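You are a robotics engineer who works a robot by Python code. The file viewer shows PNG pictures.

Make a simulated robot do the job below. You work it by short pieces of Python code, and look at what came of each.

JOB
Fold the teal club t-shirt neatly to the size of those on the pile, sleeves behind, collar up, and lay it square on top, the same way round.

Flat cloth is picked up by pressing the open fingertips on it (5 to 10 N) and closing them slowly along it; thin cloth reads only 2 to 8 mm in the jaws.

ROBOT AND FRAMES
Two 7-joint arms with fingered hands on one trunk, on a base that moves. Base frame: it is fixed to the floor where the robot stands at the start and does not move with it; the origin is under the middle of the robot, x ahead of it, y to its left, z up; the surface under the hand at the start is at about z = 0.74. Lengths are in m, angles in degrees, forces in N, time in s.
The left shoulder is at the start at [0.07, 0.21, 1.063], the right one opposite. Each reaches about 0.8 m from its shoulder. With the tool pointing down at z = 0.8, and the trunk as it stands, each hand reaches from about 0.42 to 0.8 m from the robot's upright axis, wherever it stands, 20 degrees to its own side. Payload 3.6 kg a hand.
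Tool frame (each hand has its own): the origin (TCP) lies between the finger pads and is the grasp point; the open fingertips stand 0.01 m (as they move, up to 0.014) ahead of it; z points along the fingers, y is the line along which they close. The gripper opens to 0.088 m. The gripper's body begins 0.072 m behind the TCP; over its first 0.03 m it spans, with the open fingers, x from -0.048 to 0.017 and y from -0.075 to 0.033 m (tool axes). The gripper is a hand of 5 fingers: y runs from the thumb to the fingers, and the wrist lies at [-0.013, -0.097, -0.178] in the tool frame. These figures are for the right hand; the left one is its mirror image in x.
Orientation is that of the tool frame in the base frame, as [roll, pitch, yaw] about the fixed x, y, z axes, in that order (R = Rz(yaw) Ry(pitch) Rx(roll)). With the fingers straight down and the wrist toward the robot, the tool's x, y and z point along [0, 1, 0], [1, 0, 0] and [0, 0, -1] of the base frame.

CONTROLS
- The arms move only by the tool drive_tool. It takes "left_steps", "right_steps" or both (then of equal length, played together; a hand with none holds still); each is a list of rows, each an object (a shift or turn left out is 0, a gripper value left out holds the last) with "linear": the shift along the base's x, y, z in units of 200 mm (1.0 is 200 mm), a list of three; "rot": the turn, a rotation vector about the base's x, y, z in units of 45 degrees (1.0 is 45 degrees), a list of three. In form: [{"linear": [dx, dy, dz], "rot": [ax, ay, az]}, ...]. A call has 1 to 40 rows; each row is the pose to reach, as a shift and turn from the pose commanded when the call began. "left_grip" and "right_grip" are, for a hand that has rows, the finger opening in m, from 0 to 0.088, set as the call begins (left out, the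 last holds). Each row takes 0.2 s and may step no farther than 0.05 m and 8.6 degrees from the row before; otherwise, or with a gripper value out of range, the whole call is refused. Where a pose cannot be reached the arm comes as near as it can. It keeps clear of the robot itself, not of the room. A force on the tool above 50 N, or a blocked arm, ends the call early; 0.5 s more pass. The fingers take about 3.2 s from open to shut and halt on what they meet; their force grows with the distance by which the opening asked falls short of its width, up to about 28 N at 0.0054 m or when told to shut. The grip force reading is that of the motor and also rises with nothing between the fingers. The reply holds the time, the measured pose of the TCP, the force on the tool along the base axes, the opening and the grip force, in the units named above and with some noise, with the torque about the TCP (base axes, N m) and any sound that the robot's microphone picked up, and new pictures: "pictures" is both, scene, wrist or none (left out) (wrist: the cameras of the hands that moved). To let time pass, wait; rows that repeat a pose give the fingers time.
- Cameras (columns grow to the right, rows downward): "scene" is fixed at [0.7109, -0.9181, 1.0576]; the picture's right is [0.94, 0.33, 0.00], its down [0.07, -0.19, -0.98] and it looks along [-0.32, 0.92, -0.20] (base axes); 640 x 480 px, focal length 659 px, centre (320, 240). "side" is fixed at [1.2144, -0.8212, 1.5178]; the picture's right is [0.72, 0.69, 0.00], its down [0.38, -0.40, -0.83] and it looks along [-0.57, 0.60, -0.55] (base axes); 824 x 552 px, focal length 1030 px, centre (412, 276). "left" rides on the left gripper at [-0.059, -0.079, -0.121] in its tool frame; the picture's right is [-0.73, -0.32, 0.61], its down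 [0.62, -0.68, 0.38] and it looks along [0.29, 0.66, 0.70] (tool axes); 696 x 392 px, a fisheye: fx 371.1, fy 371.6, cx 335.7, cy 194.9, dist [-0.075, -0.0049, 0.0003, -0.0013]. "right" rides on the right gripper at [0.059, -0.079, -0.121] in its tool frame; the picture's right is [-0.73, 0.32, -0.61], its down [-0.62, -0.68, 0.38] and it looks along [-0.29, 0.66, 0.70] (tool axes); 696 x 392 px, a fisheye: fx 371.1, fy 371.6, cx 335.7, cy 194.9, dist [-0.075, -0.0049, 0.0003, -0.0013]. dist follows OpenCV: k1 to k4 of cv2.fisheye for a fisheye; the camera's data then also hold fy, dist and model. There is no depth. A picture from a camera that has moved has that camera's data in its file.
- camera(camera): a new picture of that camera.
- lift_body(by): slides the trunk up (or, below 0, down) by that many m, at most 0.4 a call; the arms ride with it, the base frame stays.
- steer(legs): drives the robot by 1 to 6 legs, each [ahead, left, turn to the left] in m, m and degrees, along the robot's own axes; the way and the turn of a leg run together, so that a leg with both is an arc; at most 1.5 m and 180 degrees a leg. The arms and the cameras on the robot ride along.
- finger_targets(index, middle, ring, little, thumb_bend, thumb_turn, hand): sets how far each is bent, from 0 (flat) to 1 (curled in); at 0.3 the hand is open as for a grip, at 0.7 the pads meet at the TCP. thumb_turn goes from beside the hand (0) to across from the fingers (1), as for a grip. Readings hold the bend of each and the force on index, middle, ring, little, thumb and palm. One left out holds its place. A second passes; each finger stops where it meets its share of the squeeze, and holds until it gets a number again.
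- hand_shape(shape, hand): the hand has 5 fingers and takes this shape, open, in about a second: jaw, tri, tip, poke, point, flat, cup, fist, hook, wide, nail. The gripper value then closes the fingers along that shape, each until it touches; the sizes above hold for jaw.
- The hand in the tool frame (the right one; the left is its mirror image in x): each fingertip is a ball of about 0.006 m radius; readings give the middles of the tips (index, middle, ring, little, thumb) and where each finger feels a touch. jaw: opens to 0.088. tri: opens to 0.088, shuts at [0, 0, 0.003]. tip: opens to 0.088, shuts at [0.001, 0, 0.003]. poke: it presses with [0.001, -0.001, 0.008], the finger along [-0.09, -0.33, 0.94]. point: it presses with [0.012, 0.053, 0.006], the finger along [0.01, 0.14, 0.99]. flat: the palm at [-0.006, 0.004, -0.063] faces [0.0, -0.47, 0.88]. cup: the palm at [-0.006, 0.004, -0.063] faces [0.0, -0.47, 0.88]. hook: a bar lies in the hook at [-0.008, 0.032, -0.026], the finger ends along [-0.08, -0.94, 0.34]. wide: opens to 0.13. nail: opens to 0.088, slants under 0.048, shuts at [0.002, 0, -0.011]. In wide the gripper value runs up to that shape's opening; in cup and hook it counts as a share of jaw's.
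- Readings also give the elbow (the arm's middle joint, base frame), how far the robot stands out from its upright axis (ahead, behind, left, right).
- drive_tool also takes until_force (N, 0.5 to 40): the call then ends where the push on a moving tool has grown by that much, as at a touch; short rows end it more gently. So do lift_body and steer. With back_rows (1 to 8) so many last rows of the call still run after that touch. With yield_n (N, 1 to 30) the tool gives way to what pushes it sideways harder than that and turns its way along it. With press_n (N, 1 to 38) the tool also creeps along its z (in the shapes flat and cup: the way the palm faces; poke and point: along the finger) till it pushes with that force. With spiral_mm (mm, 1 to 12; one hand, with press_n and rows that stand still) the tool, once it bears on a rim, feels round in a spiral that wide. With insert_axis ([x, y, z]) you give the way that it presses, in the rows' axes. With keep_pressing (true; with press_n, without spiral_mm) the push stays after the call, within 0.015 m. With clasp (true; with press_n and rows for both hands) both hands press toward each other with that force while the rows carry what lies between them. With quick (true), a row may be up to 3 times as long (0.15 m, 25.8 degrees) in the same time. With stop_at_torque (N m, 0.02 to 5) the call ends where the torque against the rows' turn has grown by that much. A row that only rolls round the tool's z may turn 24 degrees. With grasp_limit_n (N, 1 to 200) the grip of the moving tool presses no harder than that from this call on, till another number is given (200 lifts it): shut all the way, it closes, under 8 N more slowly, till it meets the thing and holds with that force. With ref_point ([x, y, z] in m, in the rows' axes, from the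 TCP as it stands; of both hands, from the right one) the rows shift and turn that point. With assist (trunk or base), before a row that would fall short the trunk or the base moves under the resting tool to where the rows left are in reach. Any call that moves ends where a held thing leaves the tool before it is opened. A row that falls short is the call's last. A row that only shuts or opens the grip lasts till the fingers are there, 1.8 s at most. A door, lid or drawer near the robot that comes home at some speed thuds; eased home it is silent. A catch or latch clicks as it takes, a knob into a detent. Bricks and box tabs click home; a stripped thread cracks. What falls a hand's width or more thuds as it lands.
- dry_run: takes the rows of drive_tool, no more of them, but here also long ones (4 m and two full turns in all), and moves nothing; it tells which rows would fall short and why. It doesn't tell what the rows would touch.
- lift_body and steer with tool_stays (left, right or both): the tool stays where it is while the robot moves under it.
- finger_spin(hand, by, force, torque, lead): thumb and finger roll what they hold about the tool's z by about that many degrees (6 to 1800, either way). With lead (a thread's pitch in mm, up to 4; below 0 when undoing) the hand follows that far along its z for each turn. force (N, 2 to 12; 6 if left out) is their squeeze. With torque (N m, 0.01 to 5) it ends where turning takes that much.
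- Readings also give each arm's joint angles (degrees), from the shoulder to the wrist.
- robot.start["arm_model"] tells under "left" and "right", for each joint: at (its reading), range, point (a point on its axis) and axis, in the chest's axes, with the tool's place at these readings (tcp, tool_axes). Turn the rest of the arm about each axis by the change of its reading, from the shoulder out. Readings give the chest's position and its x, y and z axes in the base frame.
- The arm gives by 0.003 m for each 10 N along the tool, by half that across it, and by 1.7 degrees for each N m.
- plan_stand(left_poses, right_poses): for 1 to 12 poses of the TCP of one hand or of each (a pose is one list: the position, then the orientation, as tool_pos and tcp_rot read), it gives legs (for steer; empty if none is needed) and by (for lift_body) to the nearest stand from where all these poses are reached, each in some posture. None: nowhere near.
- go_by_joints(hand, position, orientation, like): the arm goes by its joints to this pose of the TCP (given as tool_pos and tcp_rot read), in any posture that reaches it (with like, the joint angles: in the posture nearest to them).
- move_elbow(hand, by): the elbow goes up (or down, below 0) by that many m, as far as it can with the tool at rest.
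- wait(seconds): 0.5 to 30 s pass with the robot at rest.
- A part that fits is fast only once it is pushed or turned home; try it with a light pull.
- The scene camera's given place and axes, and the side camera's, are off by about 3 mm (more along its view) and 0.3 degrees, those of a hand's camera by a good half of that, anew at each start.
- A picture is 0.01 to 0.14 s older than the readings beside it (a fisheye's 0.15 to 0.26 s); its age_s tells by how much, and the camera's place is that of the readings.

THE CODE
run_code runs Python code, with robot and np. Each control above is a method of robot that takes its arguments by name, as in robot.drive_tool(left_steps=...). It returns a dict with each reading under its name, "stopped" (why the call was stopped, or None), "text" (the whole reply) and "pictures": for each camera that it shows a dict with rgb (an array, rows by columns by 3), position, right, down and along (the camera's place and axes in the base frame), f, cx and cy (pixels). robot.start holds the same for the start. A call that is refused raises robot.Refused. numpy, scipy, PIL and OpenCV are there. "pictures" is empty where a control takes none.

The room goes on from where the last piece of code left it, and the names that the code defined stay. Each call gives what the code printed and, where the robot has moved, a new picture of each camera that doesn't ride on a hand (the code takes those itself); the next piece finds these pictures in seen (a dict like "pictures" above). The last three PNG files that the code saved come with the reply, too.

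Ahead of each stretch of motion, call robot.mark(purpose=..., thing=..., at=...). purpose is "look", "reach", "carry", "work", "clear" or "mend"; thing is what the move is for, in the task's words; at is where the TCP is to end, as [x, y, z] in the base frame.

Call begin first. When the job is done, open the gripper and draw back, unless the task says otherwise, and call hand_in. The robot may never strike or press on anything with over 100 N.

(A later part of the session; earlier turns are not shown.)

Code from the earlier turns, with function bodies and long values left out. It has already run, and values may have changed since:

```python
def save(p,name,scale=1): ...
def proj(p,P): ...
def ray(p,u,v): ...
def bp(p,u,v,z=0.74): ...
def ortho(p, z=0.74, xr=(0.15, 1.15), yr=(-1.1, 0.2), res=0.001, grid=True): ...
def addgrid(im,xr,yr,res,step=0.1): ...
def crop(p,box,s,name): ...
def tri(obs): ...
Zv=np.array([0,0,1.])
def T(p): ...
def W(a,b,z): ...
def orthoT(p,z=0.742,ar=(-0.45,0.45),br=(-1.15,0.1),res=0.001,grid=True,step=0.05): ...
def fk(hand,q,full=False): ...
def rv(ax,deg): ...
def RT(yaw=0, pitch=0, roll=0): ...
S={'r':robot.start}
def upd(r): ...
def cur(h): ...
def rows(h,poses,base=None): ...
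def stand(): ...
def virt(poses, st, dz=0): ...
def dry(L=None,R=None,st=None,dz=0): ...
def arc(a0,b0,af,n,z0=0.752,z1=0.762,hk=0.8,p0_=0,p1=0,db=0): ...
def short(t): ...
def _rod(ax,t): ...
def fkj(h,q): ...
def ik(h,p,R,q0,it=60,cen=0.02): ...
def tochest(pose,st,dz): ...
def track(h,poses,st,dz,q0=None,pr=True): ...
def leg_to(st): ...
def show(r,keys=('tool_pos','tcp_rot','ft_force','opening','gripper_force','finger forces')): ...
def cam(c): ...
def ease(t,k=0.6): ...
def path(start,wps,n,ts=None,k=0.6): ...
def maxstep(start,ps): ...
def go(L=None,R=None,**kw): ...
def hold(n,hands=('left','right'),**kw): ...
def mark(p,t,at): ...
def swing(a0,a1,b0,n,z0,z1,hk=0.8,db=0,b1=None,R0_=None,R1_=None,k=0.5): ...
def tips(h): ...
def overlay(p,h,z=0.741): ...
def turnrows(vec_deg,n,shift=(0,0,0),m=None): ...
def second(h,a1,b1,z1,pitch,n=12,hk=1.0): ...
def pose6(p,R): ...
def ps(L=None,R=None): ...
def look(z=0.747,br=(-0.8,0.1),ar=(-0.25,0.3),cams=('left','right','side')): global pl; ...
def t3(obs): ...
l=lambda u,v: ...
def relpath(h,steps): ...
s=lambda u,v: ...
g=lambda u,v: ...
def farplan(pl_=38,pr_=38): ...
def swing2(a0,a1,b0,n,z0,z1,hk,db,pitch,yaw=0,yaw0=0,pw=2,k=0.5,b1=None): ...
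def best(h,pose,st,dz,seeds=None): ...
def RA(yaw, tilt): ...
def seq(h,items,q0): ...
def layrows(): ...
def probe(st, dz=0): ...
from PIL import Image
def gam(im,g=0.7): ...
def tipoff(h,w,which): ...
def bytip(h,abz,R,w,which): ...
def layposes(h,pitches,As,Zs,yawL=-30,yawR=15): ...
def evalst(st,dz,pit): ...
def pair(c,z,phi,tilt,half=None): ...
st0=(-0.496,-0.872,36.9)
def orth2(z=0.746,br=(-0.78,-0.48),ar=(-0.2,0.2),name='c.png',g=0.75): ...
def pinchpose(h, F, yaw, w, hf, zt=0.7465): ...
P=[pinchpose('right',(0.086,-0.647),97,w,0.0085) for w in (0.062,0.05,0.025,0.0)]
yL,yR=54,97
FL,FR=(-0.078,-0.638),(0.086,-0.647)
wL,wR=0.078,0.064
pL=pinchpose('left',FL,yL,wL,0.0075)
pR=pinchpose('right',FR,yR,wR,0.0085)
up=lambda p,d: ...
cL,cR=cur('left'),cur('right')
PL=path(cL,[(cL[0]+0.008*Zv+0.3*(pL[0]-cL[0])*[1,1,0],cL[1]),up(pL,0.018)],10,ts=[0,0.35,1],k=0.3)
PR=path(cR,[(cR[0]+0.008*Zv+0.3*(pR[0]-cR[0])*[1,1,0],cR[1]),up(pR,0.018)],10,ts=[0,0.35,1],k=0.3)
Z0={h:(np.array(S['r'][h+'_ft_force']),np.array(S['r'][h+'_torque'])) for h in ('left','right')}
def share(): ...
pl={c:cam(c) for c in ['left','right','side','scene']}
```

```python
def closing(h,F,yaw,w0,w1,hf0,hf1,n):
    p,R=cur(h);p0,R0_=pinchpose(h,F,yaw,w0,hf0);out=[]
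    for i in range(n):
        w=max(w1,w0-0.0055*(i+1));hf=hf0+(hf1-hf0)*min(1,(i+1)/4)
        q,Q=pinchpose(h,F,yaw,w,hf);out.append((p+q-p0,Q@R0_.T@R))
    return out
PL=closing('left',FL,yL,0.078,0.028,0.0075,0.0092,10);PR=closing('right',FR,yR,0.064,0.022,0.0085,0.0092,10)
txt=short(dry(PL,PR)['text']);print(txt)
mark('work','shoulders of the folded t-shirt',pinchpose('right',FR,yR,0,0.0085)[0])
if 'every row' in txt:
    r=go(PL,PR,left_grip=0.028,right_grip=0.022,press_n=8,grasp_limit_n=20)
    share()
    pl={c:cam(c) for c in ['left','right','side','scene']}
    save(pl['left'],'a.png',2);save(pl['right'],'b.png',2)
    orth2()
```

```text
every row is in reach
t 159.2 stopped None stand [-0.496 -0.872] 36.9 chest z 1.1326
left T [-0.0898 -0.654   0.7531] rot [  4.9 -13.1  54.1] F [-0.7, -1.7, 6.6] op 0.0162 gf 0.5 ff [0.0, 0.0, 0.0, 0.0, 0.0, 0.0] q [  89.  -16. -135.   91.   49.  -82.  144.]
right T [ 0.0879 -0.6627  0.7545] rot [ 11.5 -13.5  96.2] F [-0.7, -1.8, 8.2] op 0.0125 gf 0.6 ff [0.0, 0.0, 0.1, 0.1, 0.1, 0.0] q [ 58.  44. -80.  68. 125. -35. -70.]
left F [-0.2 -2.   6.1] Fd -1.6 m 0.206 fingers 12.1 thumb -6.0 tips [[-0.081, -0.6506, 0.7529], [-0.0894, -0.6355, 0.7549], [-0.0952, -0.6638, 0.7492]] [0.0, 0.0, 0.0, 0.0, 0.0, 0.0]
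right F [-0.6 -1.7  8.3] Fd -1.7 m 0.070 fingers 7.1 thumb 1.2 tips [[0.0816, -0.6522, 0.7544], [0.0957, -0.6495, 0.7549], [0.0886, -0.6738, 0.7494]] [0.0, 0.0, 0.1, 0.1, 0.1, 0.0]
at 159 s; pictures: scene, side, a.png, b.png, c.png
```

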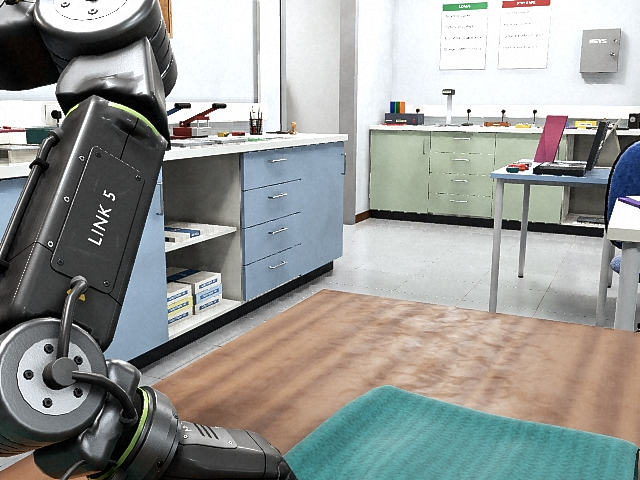

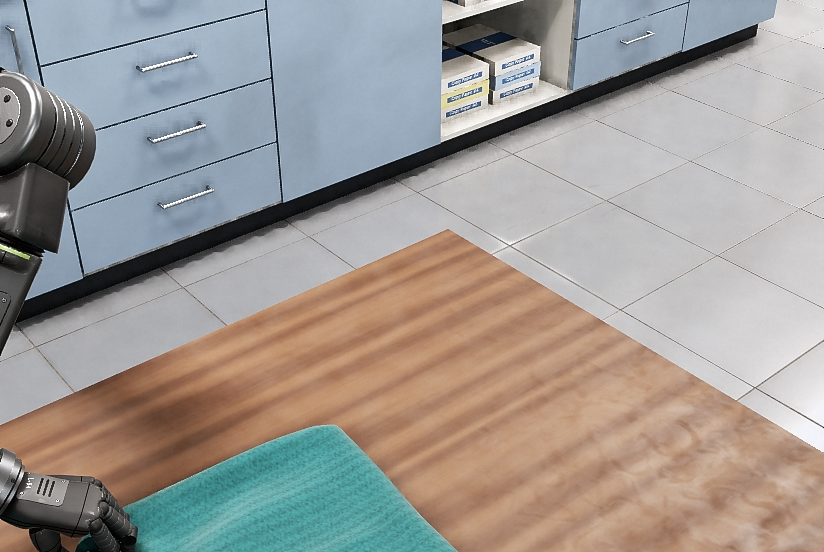

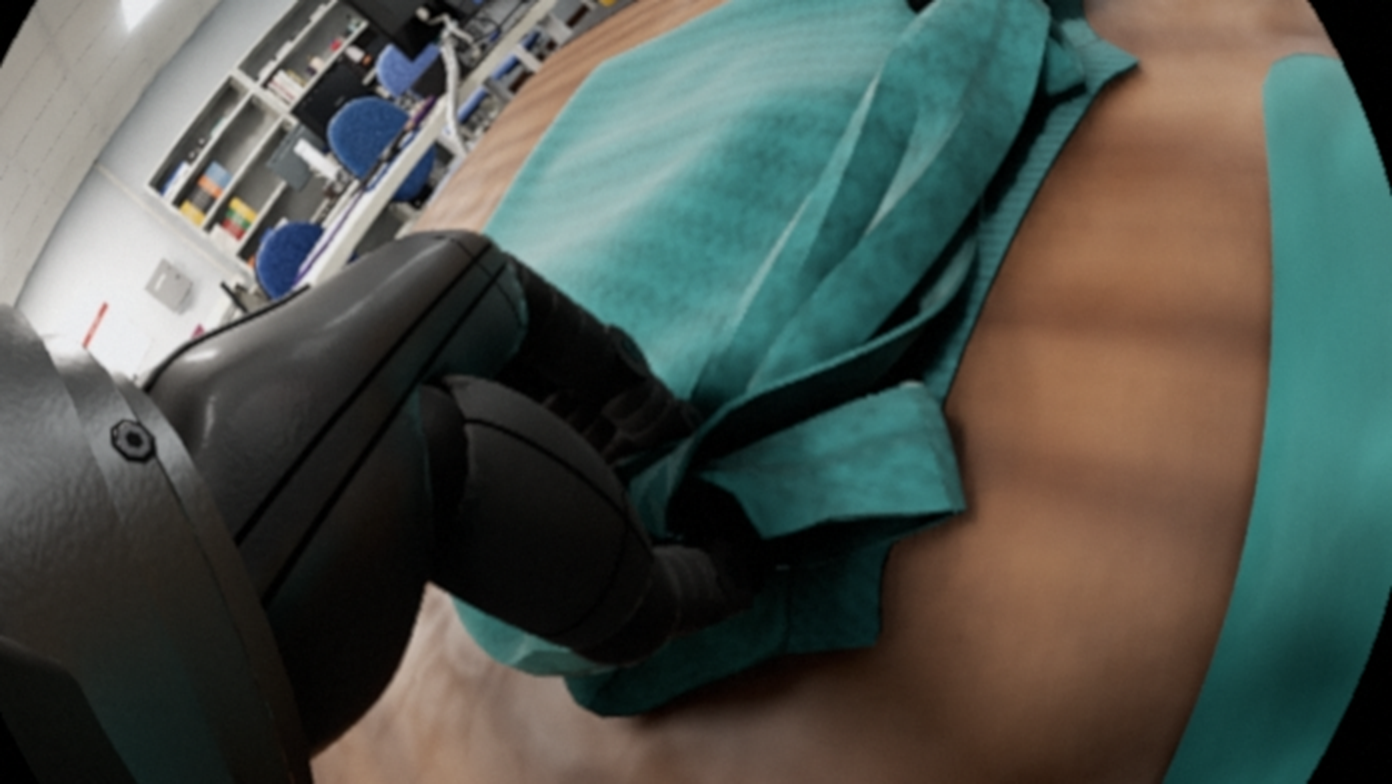

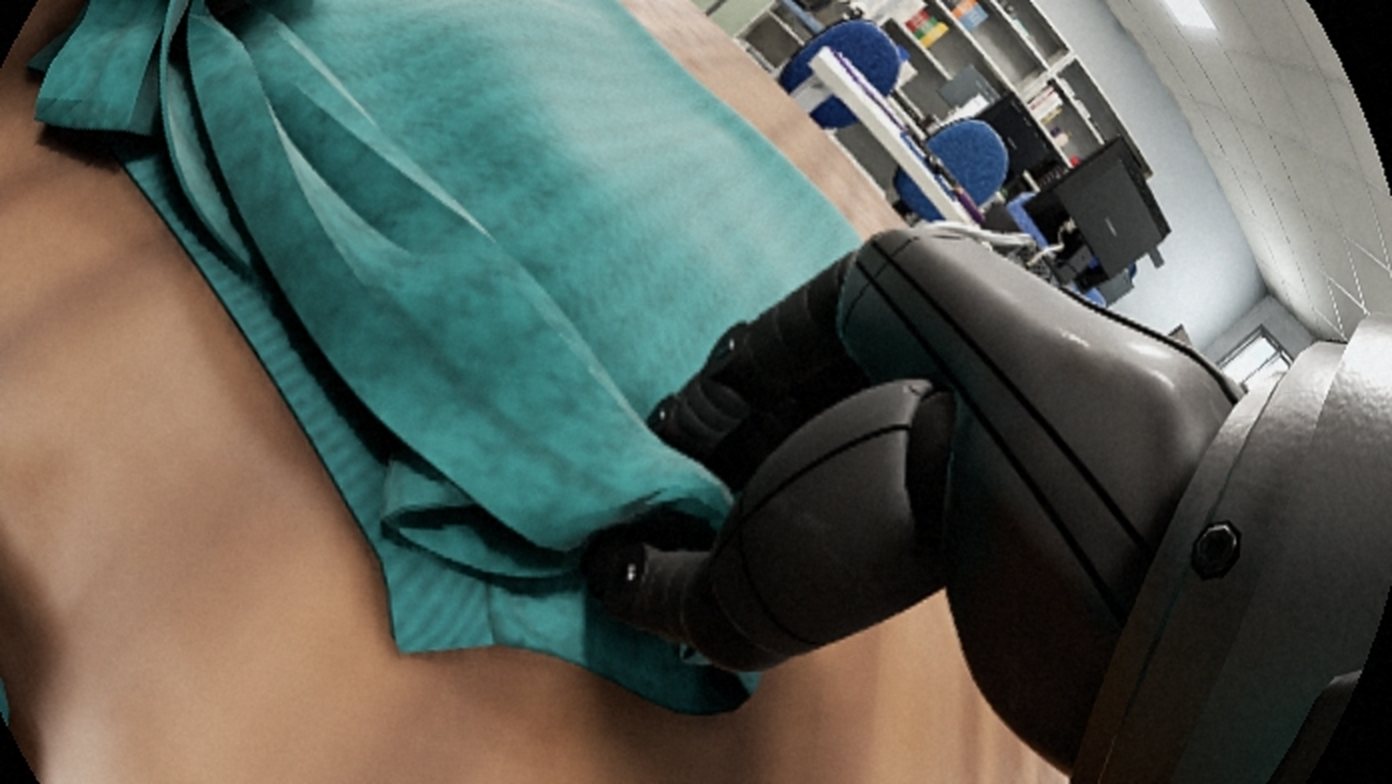

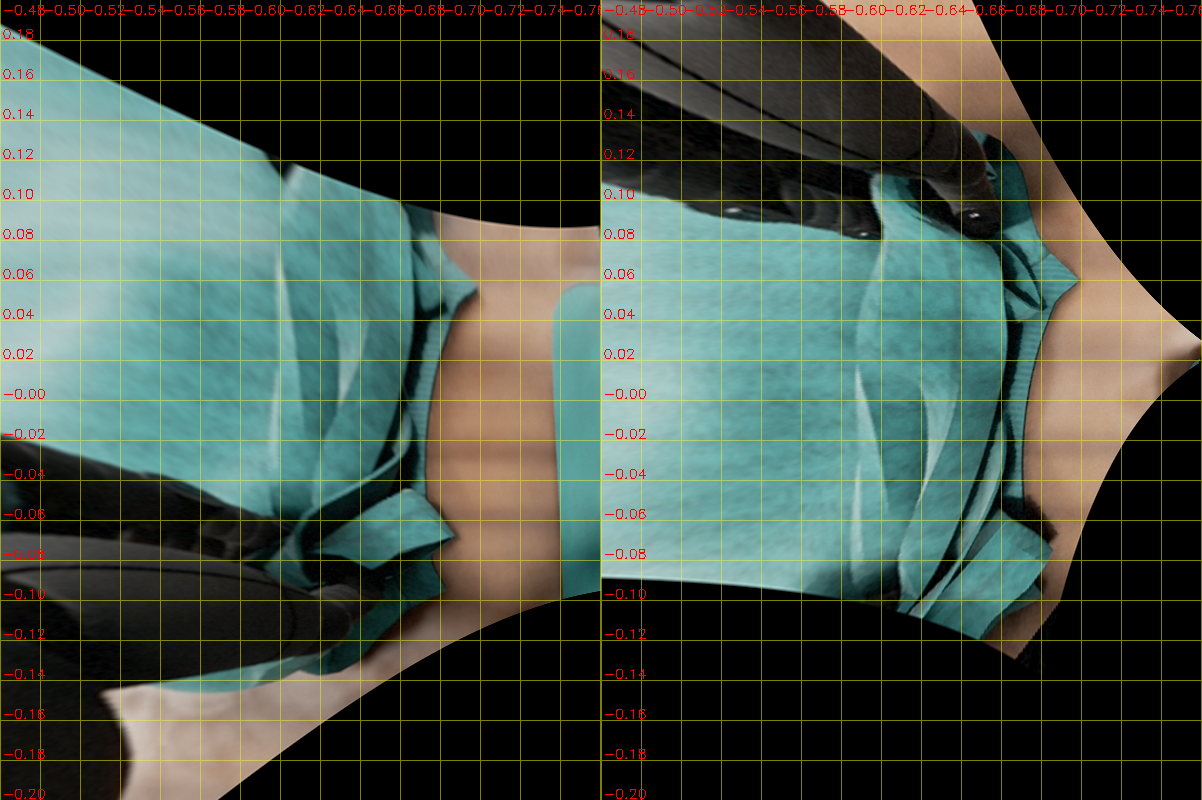

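```python
FL,FR=(-0.0705,-0.637),(0.084,-0.638)
wL,wR=0.041,0.039
pL=pinchpose('left',FL,yL,wL,0.0078,zt=0.7515);pR=pinchpose('right',FR,yR,wR,0.0078,zt=0.7515)
print(T(pL[0]),T(pR[0]))
cL,cR=cur('left'),cur('right')
PL=path(cL,[up(cL,0.003),pL],7,ts=[0,0.2,1],k=0.2);PR=path(cR,[up(cR,0.003),pR],7,ts=[0,0.2,1],k=0.2)
mark('mend','shoulders of the folded t-shirt',pR[0])
r=go(PL,PR,left_grip=wL,right_grip=wR)
share()
pl={c:cam(c) for c in ['left','right','side','scene']}
Image.fromarray(gam(pl['left']['rgb'],0.65)).resize((1392,784),Image.LANCZOS).save('a.png');Image.fromarray(gam(pl['right']['rgb'],0.7)).resize((1392,784),Image.LANCZOS).save('b.png')
orth2()
```

```text
[-0.0859 -0.6582  0.7579] [ 0.0871 -0.663   0.7579]
t 161.4 stopped None stand [-0.496 -0.872] 36.9 chest z 1.1323
left T [-0.0853 -0.6576  0.7558] rot [ 2.8 -8.4 53.6] F [-0.6, -0.3, 1.0] op 0.0241 gf 3.0 ff [0.0, 0.0, 0.0, 0.0, 0.1, 0.0] q [  88.  -12. -129.   91.   48.  -81.  138.]
right T [ 0.0871 -0.6631  0.7551] rot [ 6.9 -7.2 96.8] F [0.2, 1.0, 3.5] op 0.0248 gf 1.5 ff [0.0, 0.0, 0.0, 0.0, 0.0, 0.0] q [ 64.  43. -87.  69. 118. -36. -59.]
left F [-0.1 -0.6  0.5] Fd -0.5 m 0.157 fingers 6.4 thumb -5.9 tips [[-0.0732, -0.6495, 0.7557], [-0.0828, -0.6371, 0.7561], [-0.0903, -0.6659, 0.7542]] [0.0, 0.0, 0.0, 0.0, 0.1, 0.0]
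right F [0.3 1.1 3.6] Fd 1.1 m 0.070 fingers 3.6 thumb -0.0 tips [[0.0798, -0.6447, 0.7555], [0.0937, -0.6427, 0.7551], [0.0879, -0.6768, 0.7526]] [0.0, 0.0, 0.0, 0.0, 0.0, 0.0]
at 162 s; pictures: scene, side, a.png, b.png, c.png
```

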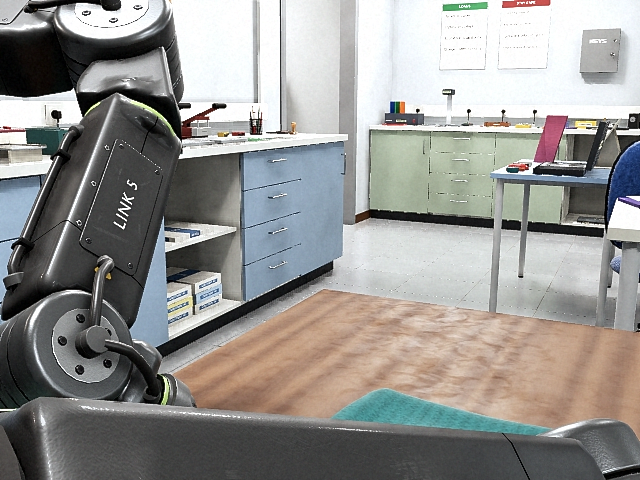

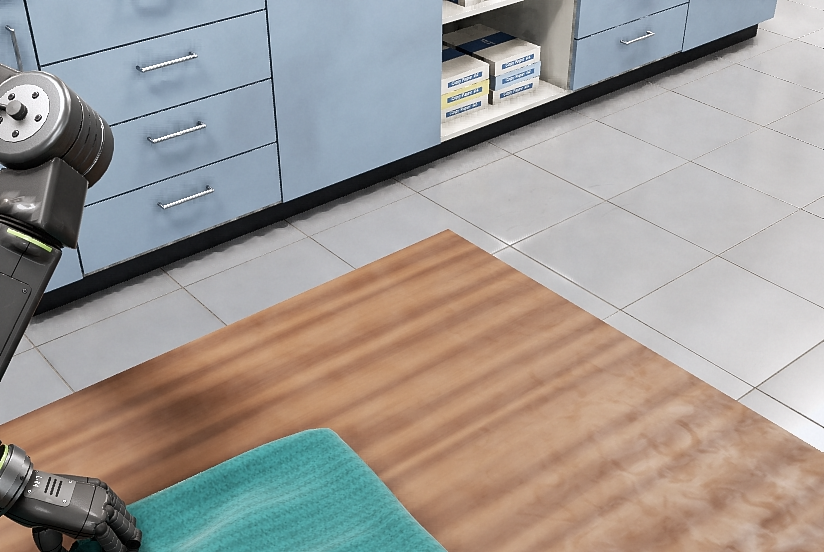

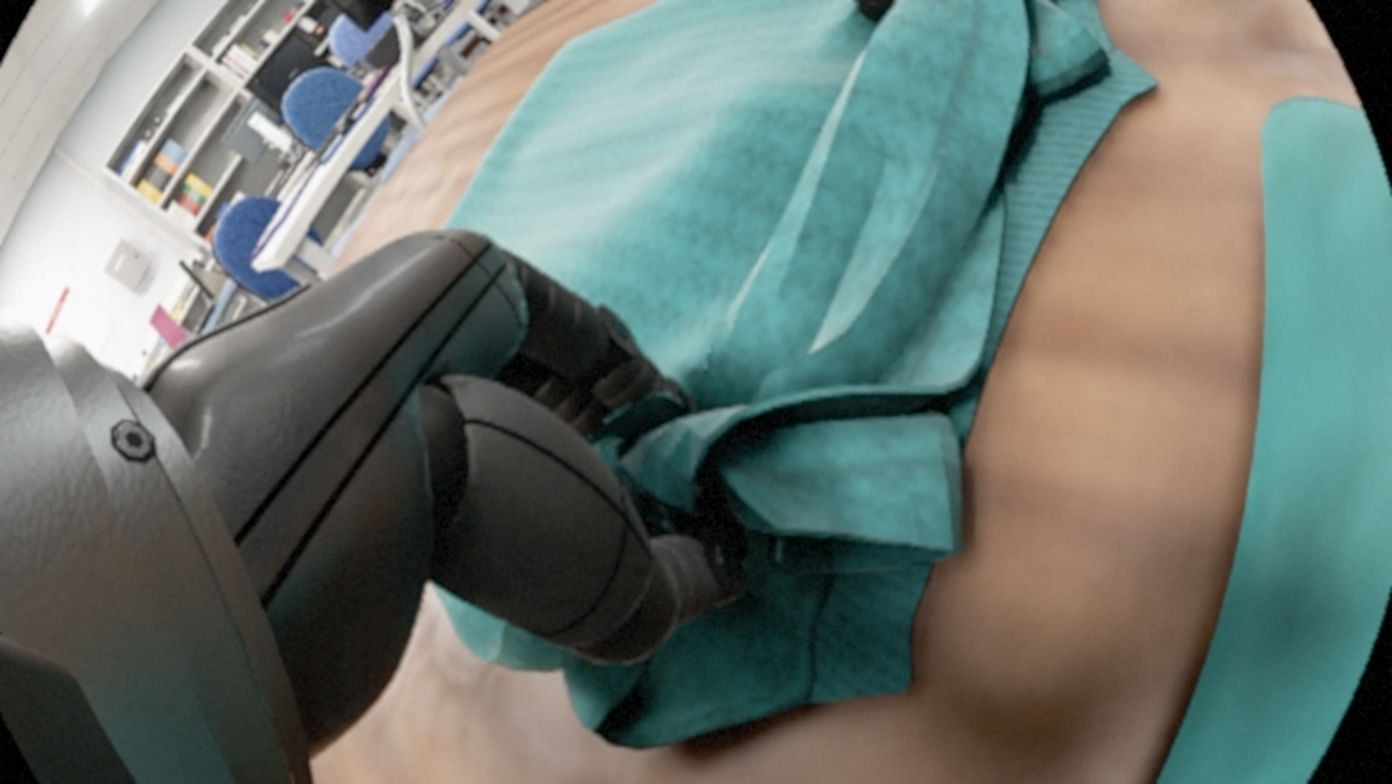

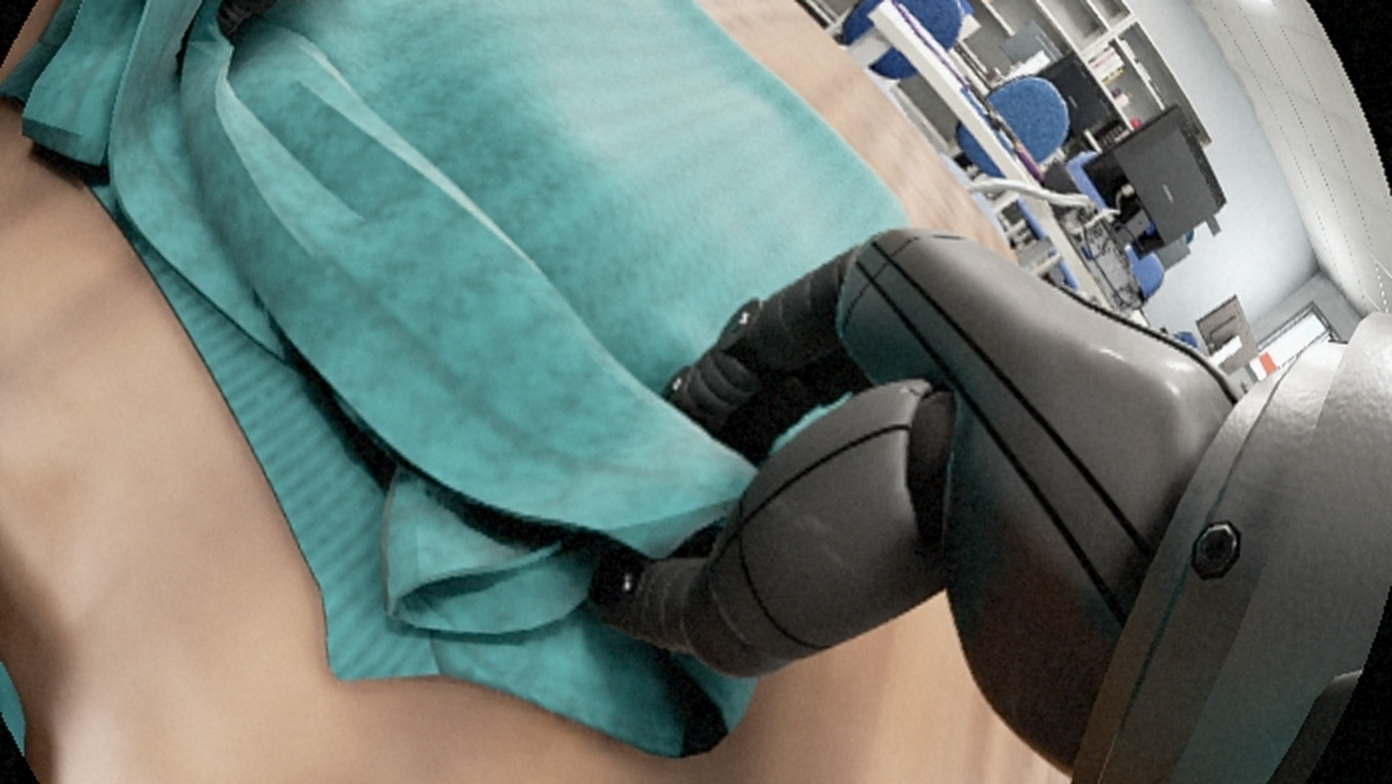

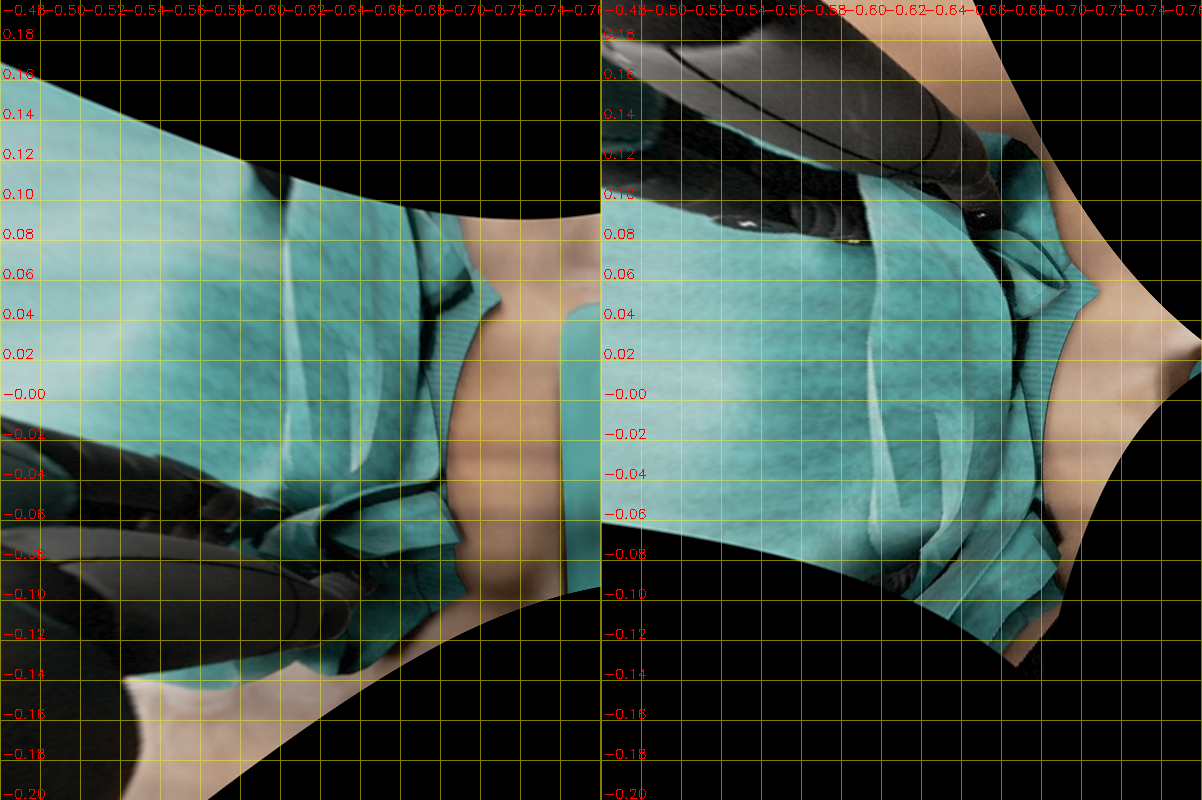

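```python
FL,FR=(-0.074,-0.642),(0.085,-0.642)
wL,wR=0.043,0.046
pL=pinchpose('left',FL,yL,wL,0.006,zt=0.7485);pR=pinchpose('right',FR,yR,wR,0.006,zt=0.7485)
print(T(pL[0]),T(pR[0]))
cL,cR=cur('left'),cur('right')
PL=path(cL,[up(cL,0.009),up(pL,0.012)],6,ts=[0,0.35,1],k=0.2);PR=path(cR,[up(cR,0.010),up(pR,0.012)],6,ts=[0,0.35,1],k=0.2)
r=go(PL,PR,left_grip=wL,right_grip=wR)
share()
pl={c:cam(c) for c in ['left','right','side','scene']}
def ab(g=0.7):
    Image.fromarray(gam(pl['left']['rgb'],g-0.05)).resize((1392,784),Image.LANCZOS).save('a.png');Image.fromarray(gam(pl['right']['rgb'],g)).resize((1392,784),Image.LANCZOS).save('b.png')
ab();orth2()
```

```text
[-0.0901 -0.6641  0.754 ] [ 0.0885 -0.6706  0.754 ]
t 163.4 stopped None stand [-0.496 -0.872] 36.9 chest z 1.1322
left T [-0.0901 -0.6638  0.7661] rot [ 2.3 -6.  54. ] F [-0.5, 0.4, -0.1] op 0.0419 gf 0.1 ff [0.0, 0.0, 0.1, 0.1, 0.0, 0.0] q [  89.  -10. -127.   93.   50.  -82.  136.]
right T [ 0.0888 -0.6704  0.7647] rot [ 4.4 -5.  97. ] F [0.0, 1.0, -0.4] op 0.0455 gf 0.2 ff [0.0, 0.1, 0.1, 0.0, 0.0, 0.0] q [ 67.  44. -90.  71. 114. -37. -54.]
left F [ 0.   0.1 -0.6] Fd 0.1 m 0.034 fingers 0.3 thumb -0.9 tips [[-0.0698, -0.6445, 0.7666], [-0.0819, -0.6355, 0.766], [-0.1057, -0.6859, 0.7605]] [0.0, 0.0, 0.1, 0.1, 0.0, 0.0]
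right F [ 0.1  1.1 -0.3] Fd 1.1 m -0.110 fingers -2.0 thumb 1.7 tips [[0.0797, -0.6416, 0.7646], [0.0944, -0.6405, 0.7653], [0.0928, -0.6999, 0.7597]] [0.0, 0.1, 0.1, 0.0, 0.0, 0.0]
at 163 s; pictures: scene, side, a.png, b.png, c.png
```

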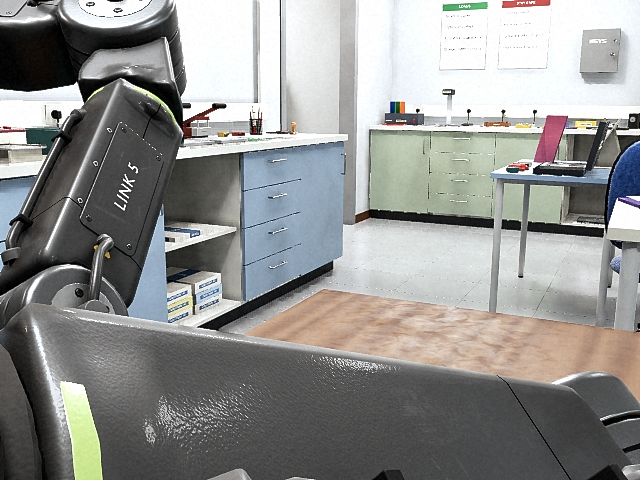

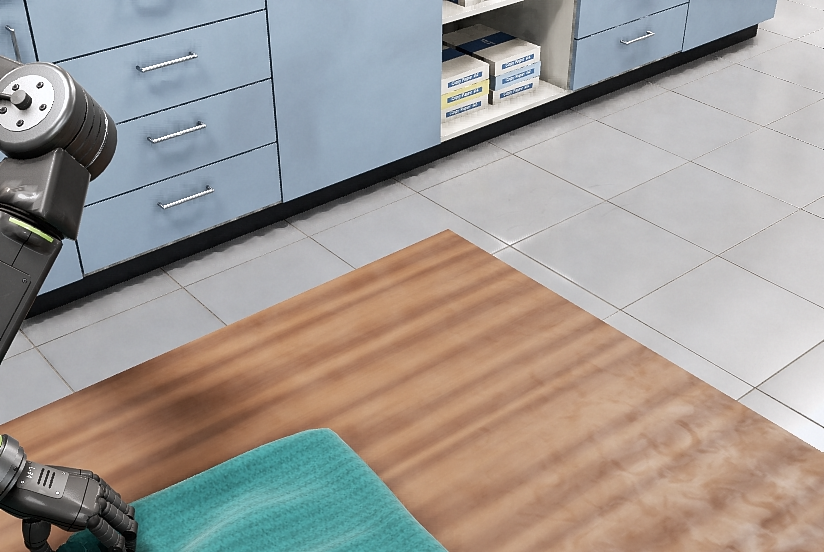

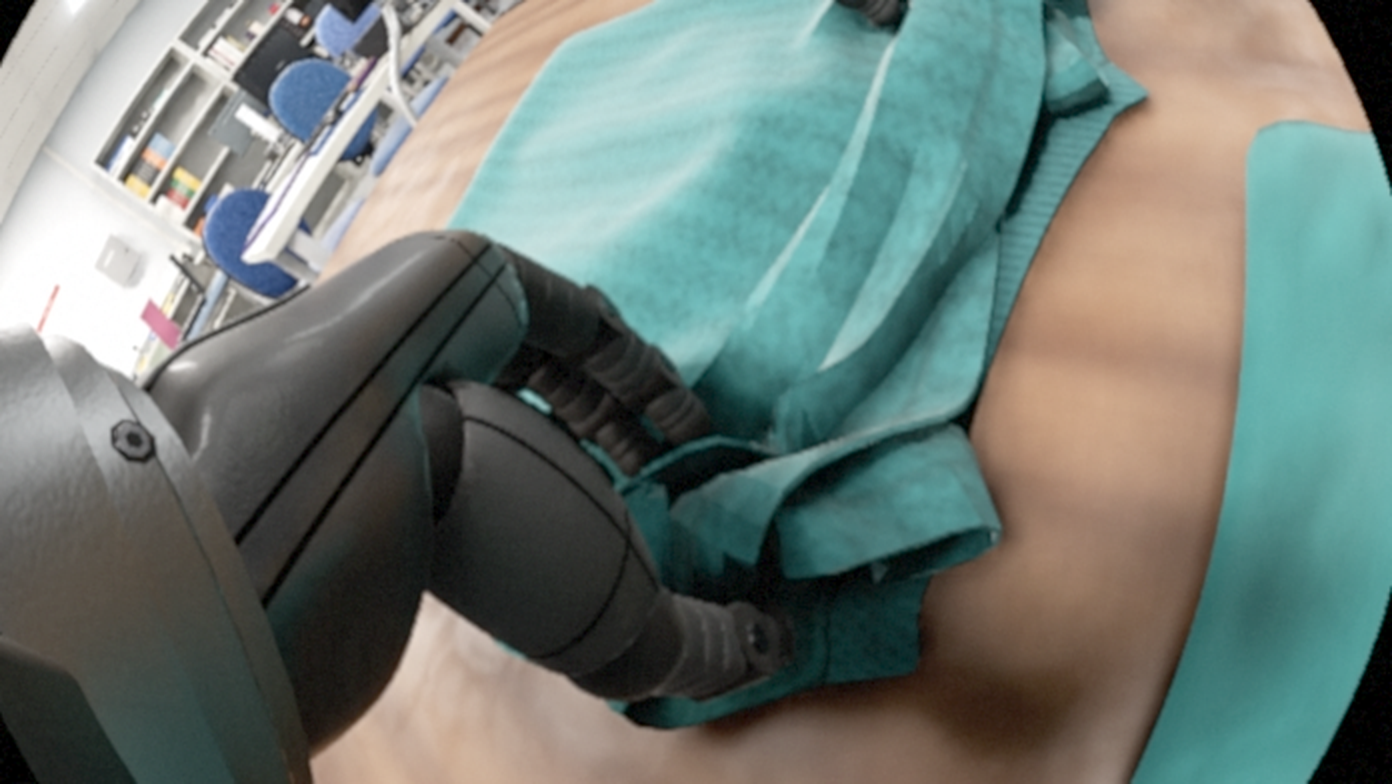

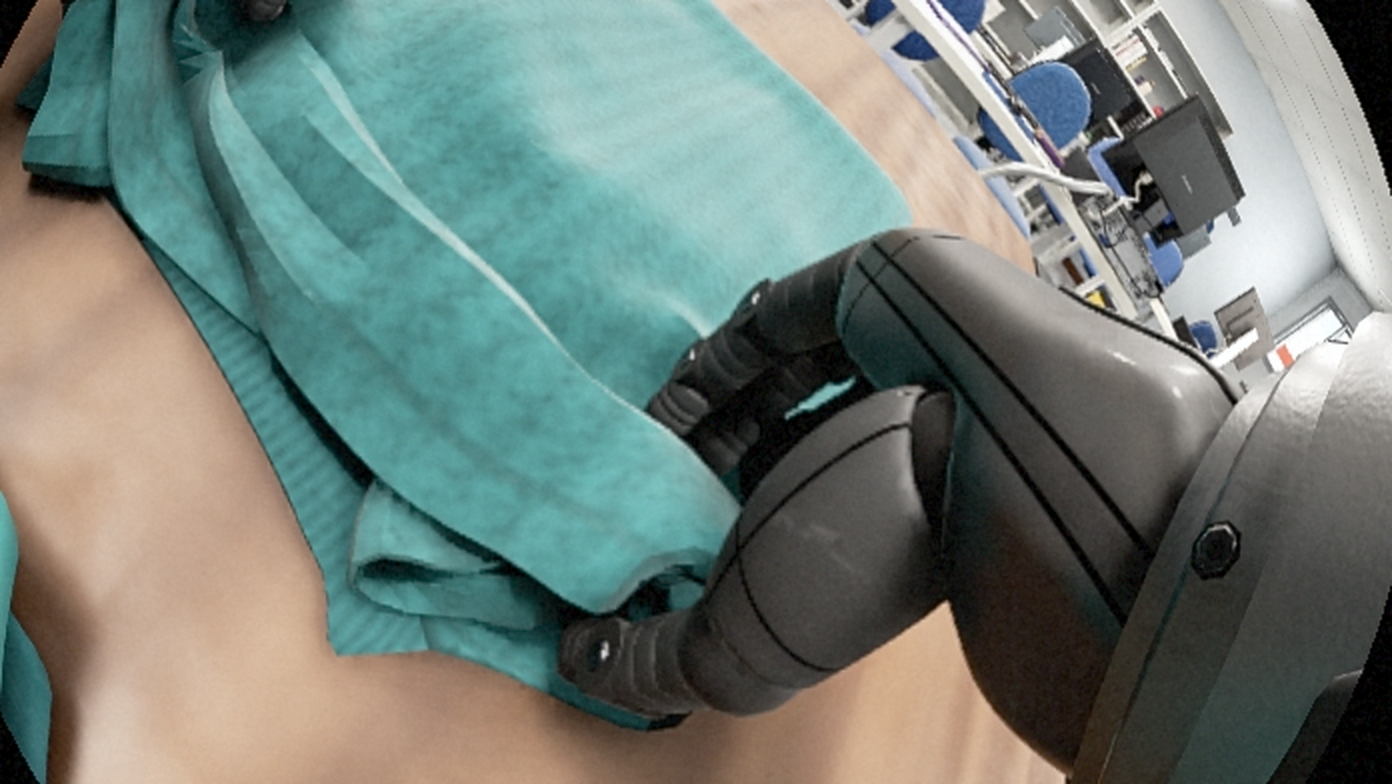

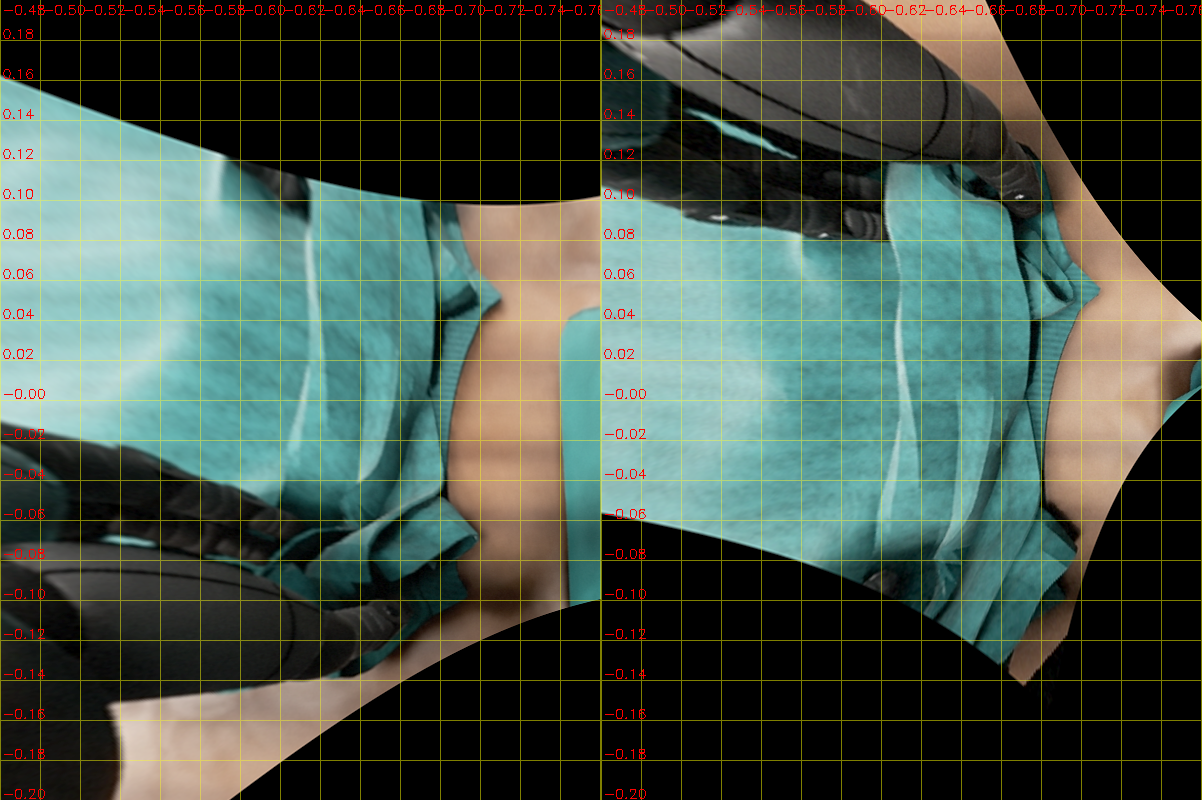

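```python
Z0={h:(np.array(S['r'][h+'_ft_force']),np.array(S['r'][h+'_torque'])) for h in ('left','right')}
FL,FR=(-0.074,-0.641),(0.085,-0.640)
pL=pinchpose('left',FL,yL,wL,0.007,zt=0.7485);pR=pinchpose('right',FR,yR,wR,0.007,zt=0.7485)
r=go(path(cur('left'),[up(pL,0.003)],3),path(cur('right'),[up(pR,0.003)],3))
r=hold(7,press_n=9)
share()
pl={c:cam(c) for c in ['left','right','side','scene']}
ab();orth2()
```

```text
t 164.3 stopped None stand [-0.496 -0.872] 36.9 chest z 1.1262
left T [-0.0904 -0.6632  0.7574] rot [ 2.8 -7.  54. ] F [-0.4, 0.0, 0.4] op 0.0419 gf 0.1 ff [0.1, 0.0, 0.0, 0.0, 0.0, 0.0] q [  89.  -12. -129.   92.   50.  -81.  138.]
right T [ 0.0885 -0.6687  0.7582] rot [ 5.2 -5.5 97. ] F [-0.1, -0.2, 0.4] op 0.0455 gf 0.1 ff [0.1, 0.1, 0.1, 0.0, 0.1, 0.1] q [ 66.  44. -88.  71. 115. -37. -55.]
t 166.3 stopped None stand [-0.496 -0.872] 36.9 chest z 1.1263
left T [-0.0901 -0.6628  0.7544] rot [ 2.6 -7.  54.1] F [-0.8, -0.5, 10.1] op 0.0426 gf 0.1 ff [0.0, 0.1, 0.0, 0.1, 0.0, 0.0] q [  89.  -12. -129.   92.   50.  -81.  138.]
right T [ 0.0886 -0.668   0.7546] rot [ 5.  -5.6 96.9] F [0.3, -1.4, 10.7] op 0.0462 gf 0.0 ff [0.0, 0.0, 0.0, 0.0, 0.0, 0.0] q [ 65.  43. -88.  69. 116. -37. -56.]
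left F [-0.3 -0.9 10.2] Fd -0.9 m -0.112 fingers 3.0 thumb 7.2 tips [[-0.0698, -0.6435, 0.7554], [-0.082, -0.6353, 0.7535], [-0.106, -0.6849, 0.7482]] [0.0, 0.1, 0.0, 0.1, 0.0, 0.0]
right F [ 0.3 -2.4 11.1] Fd -2.4 m -0.100 fingers 3.9 thumb 7.2 tips [[0.0796, -0.6391, 0.755], [0.0943, -0.6381, 0.7556], [0.0925, -0.6974, 0.7492]] [0.0, 0.0, 0.0, 0.0, 0.0, 0.0]
at 166 s; pictures: scene, side, a.png, b.png, c.png
```

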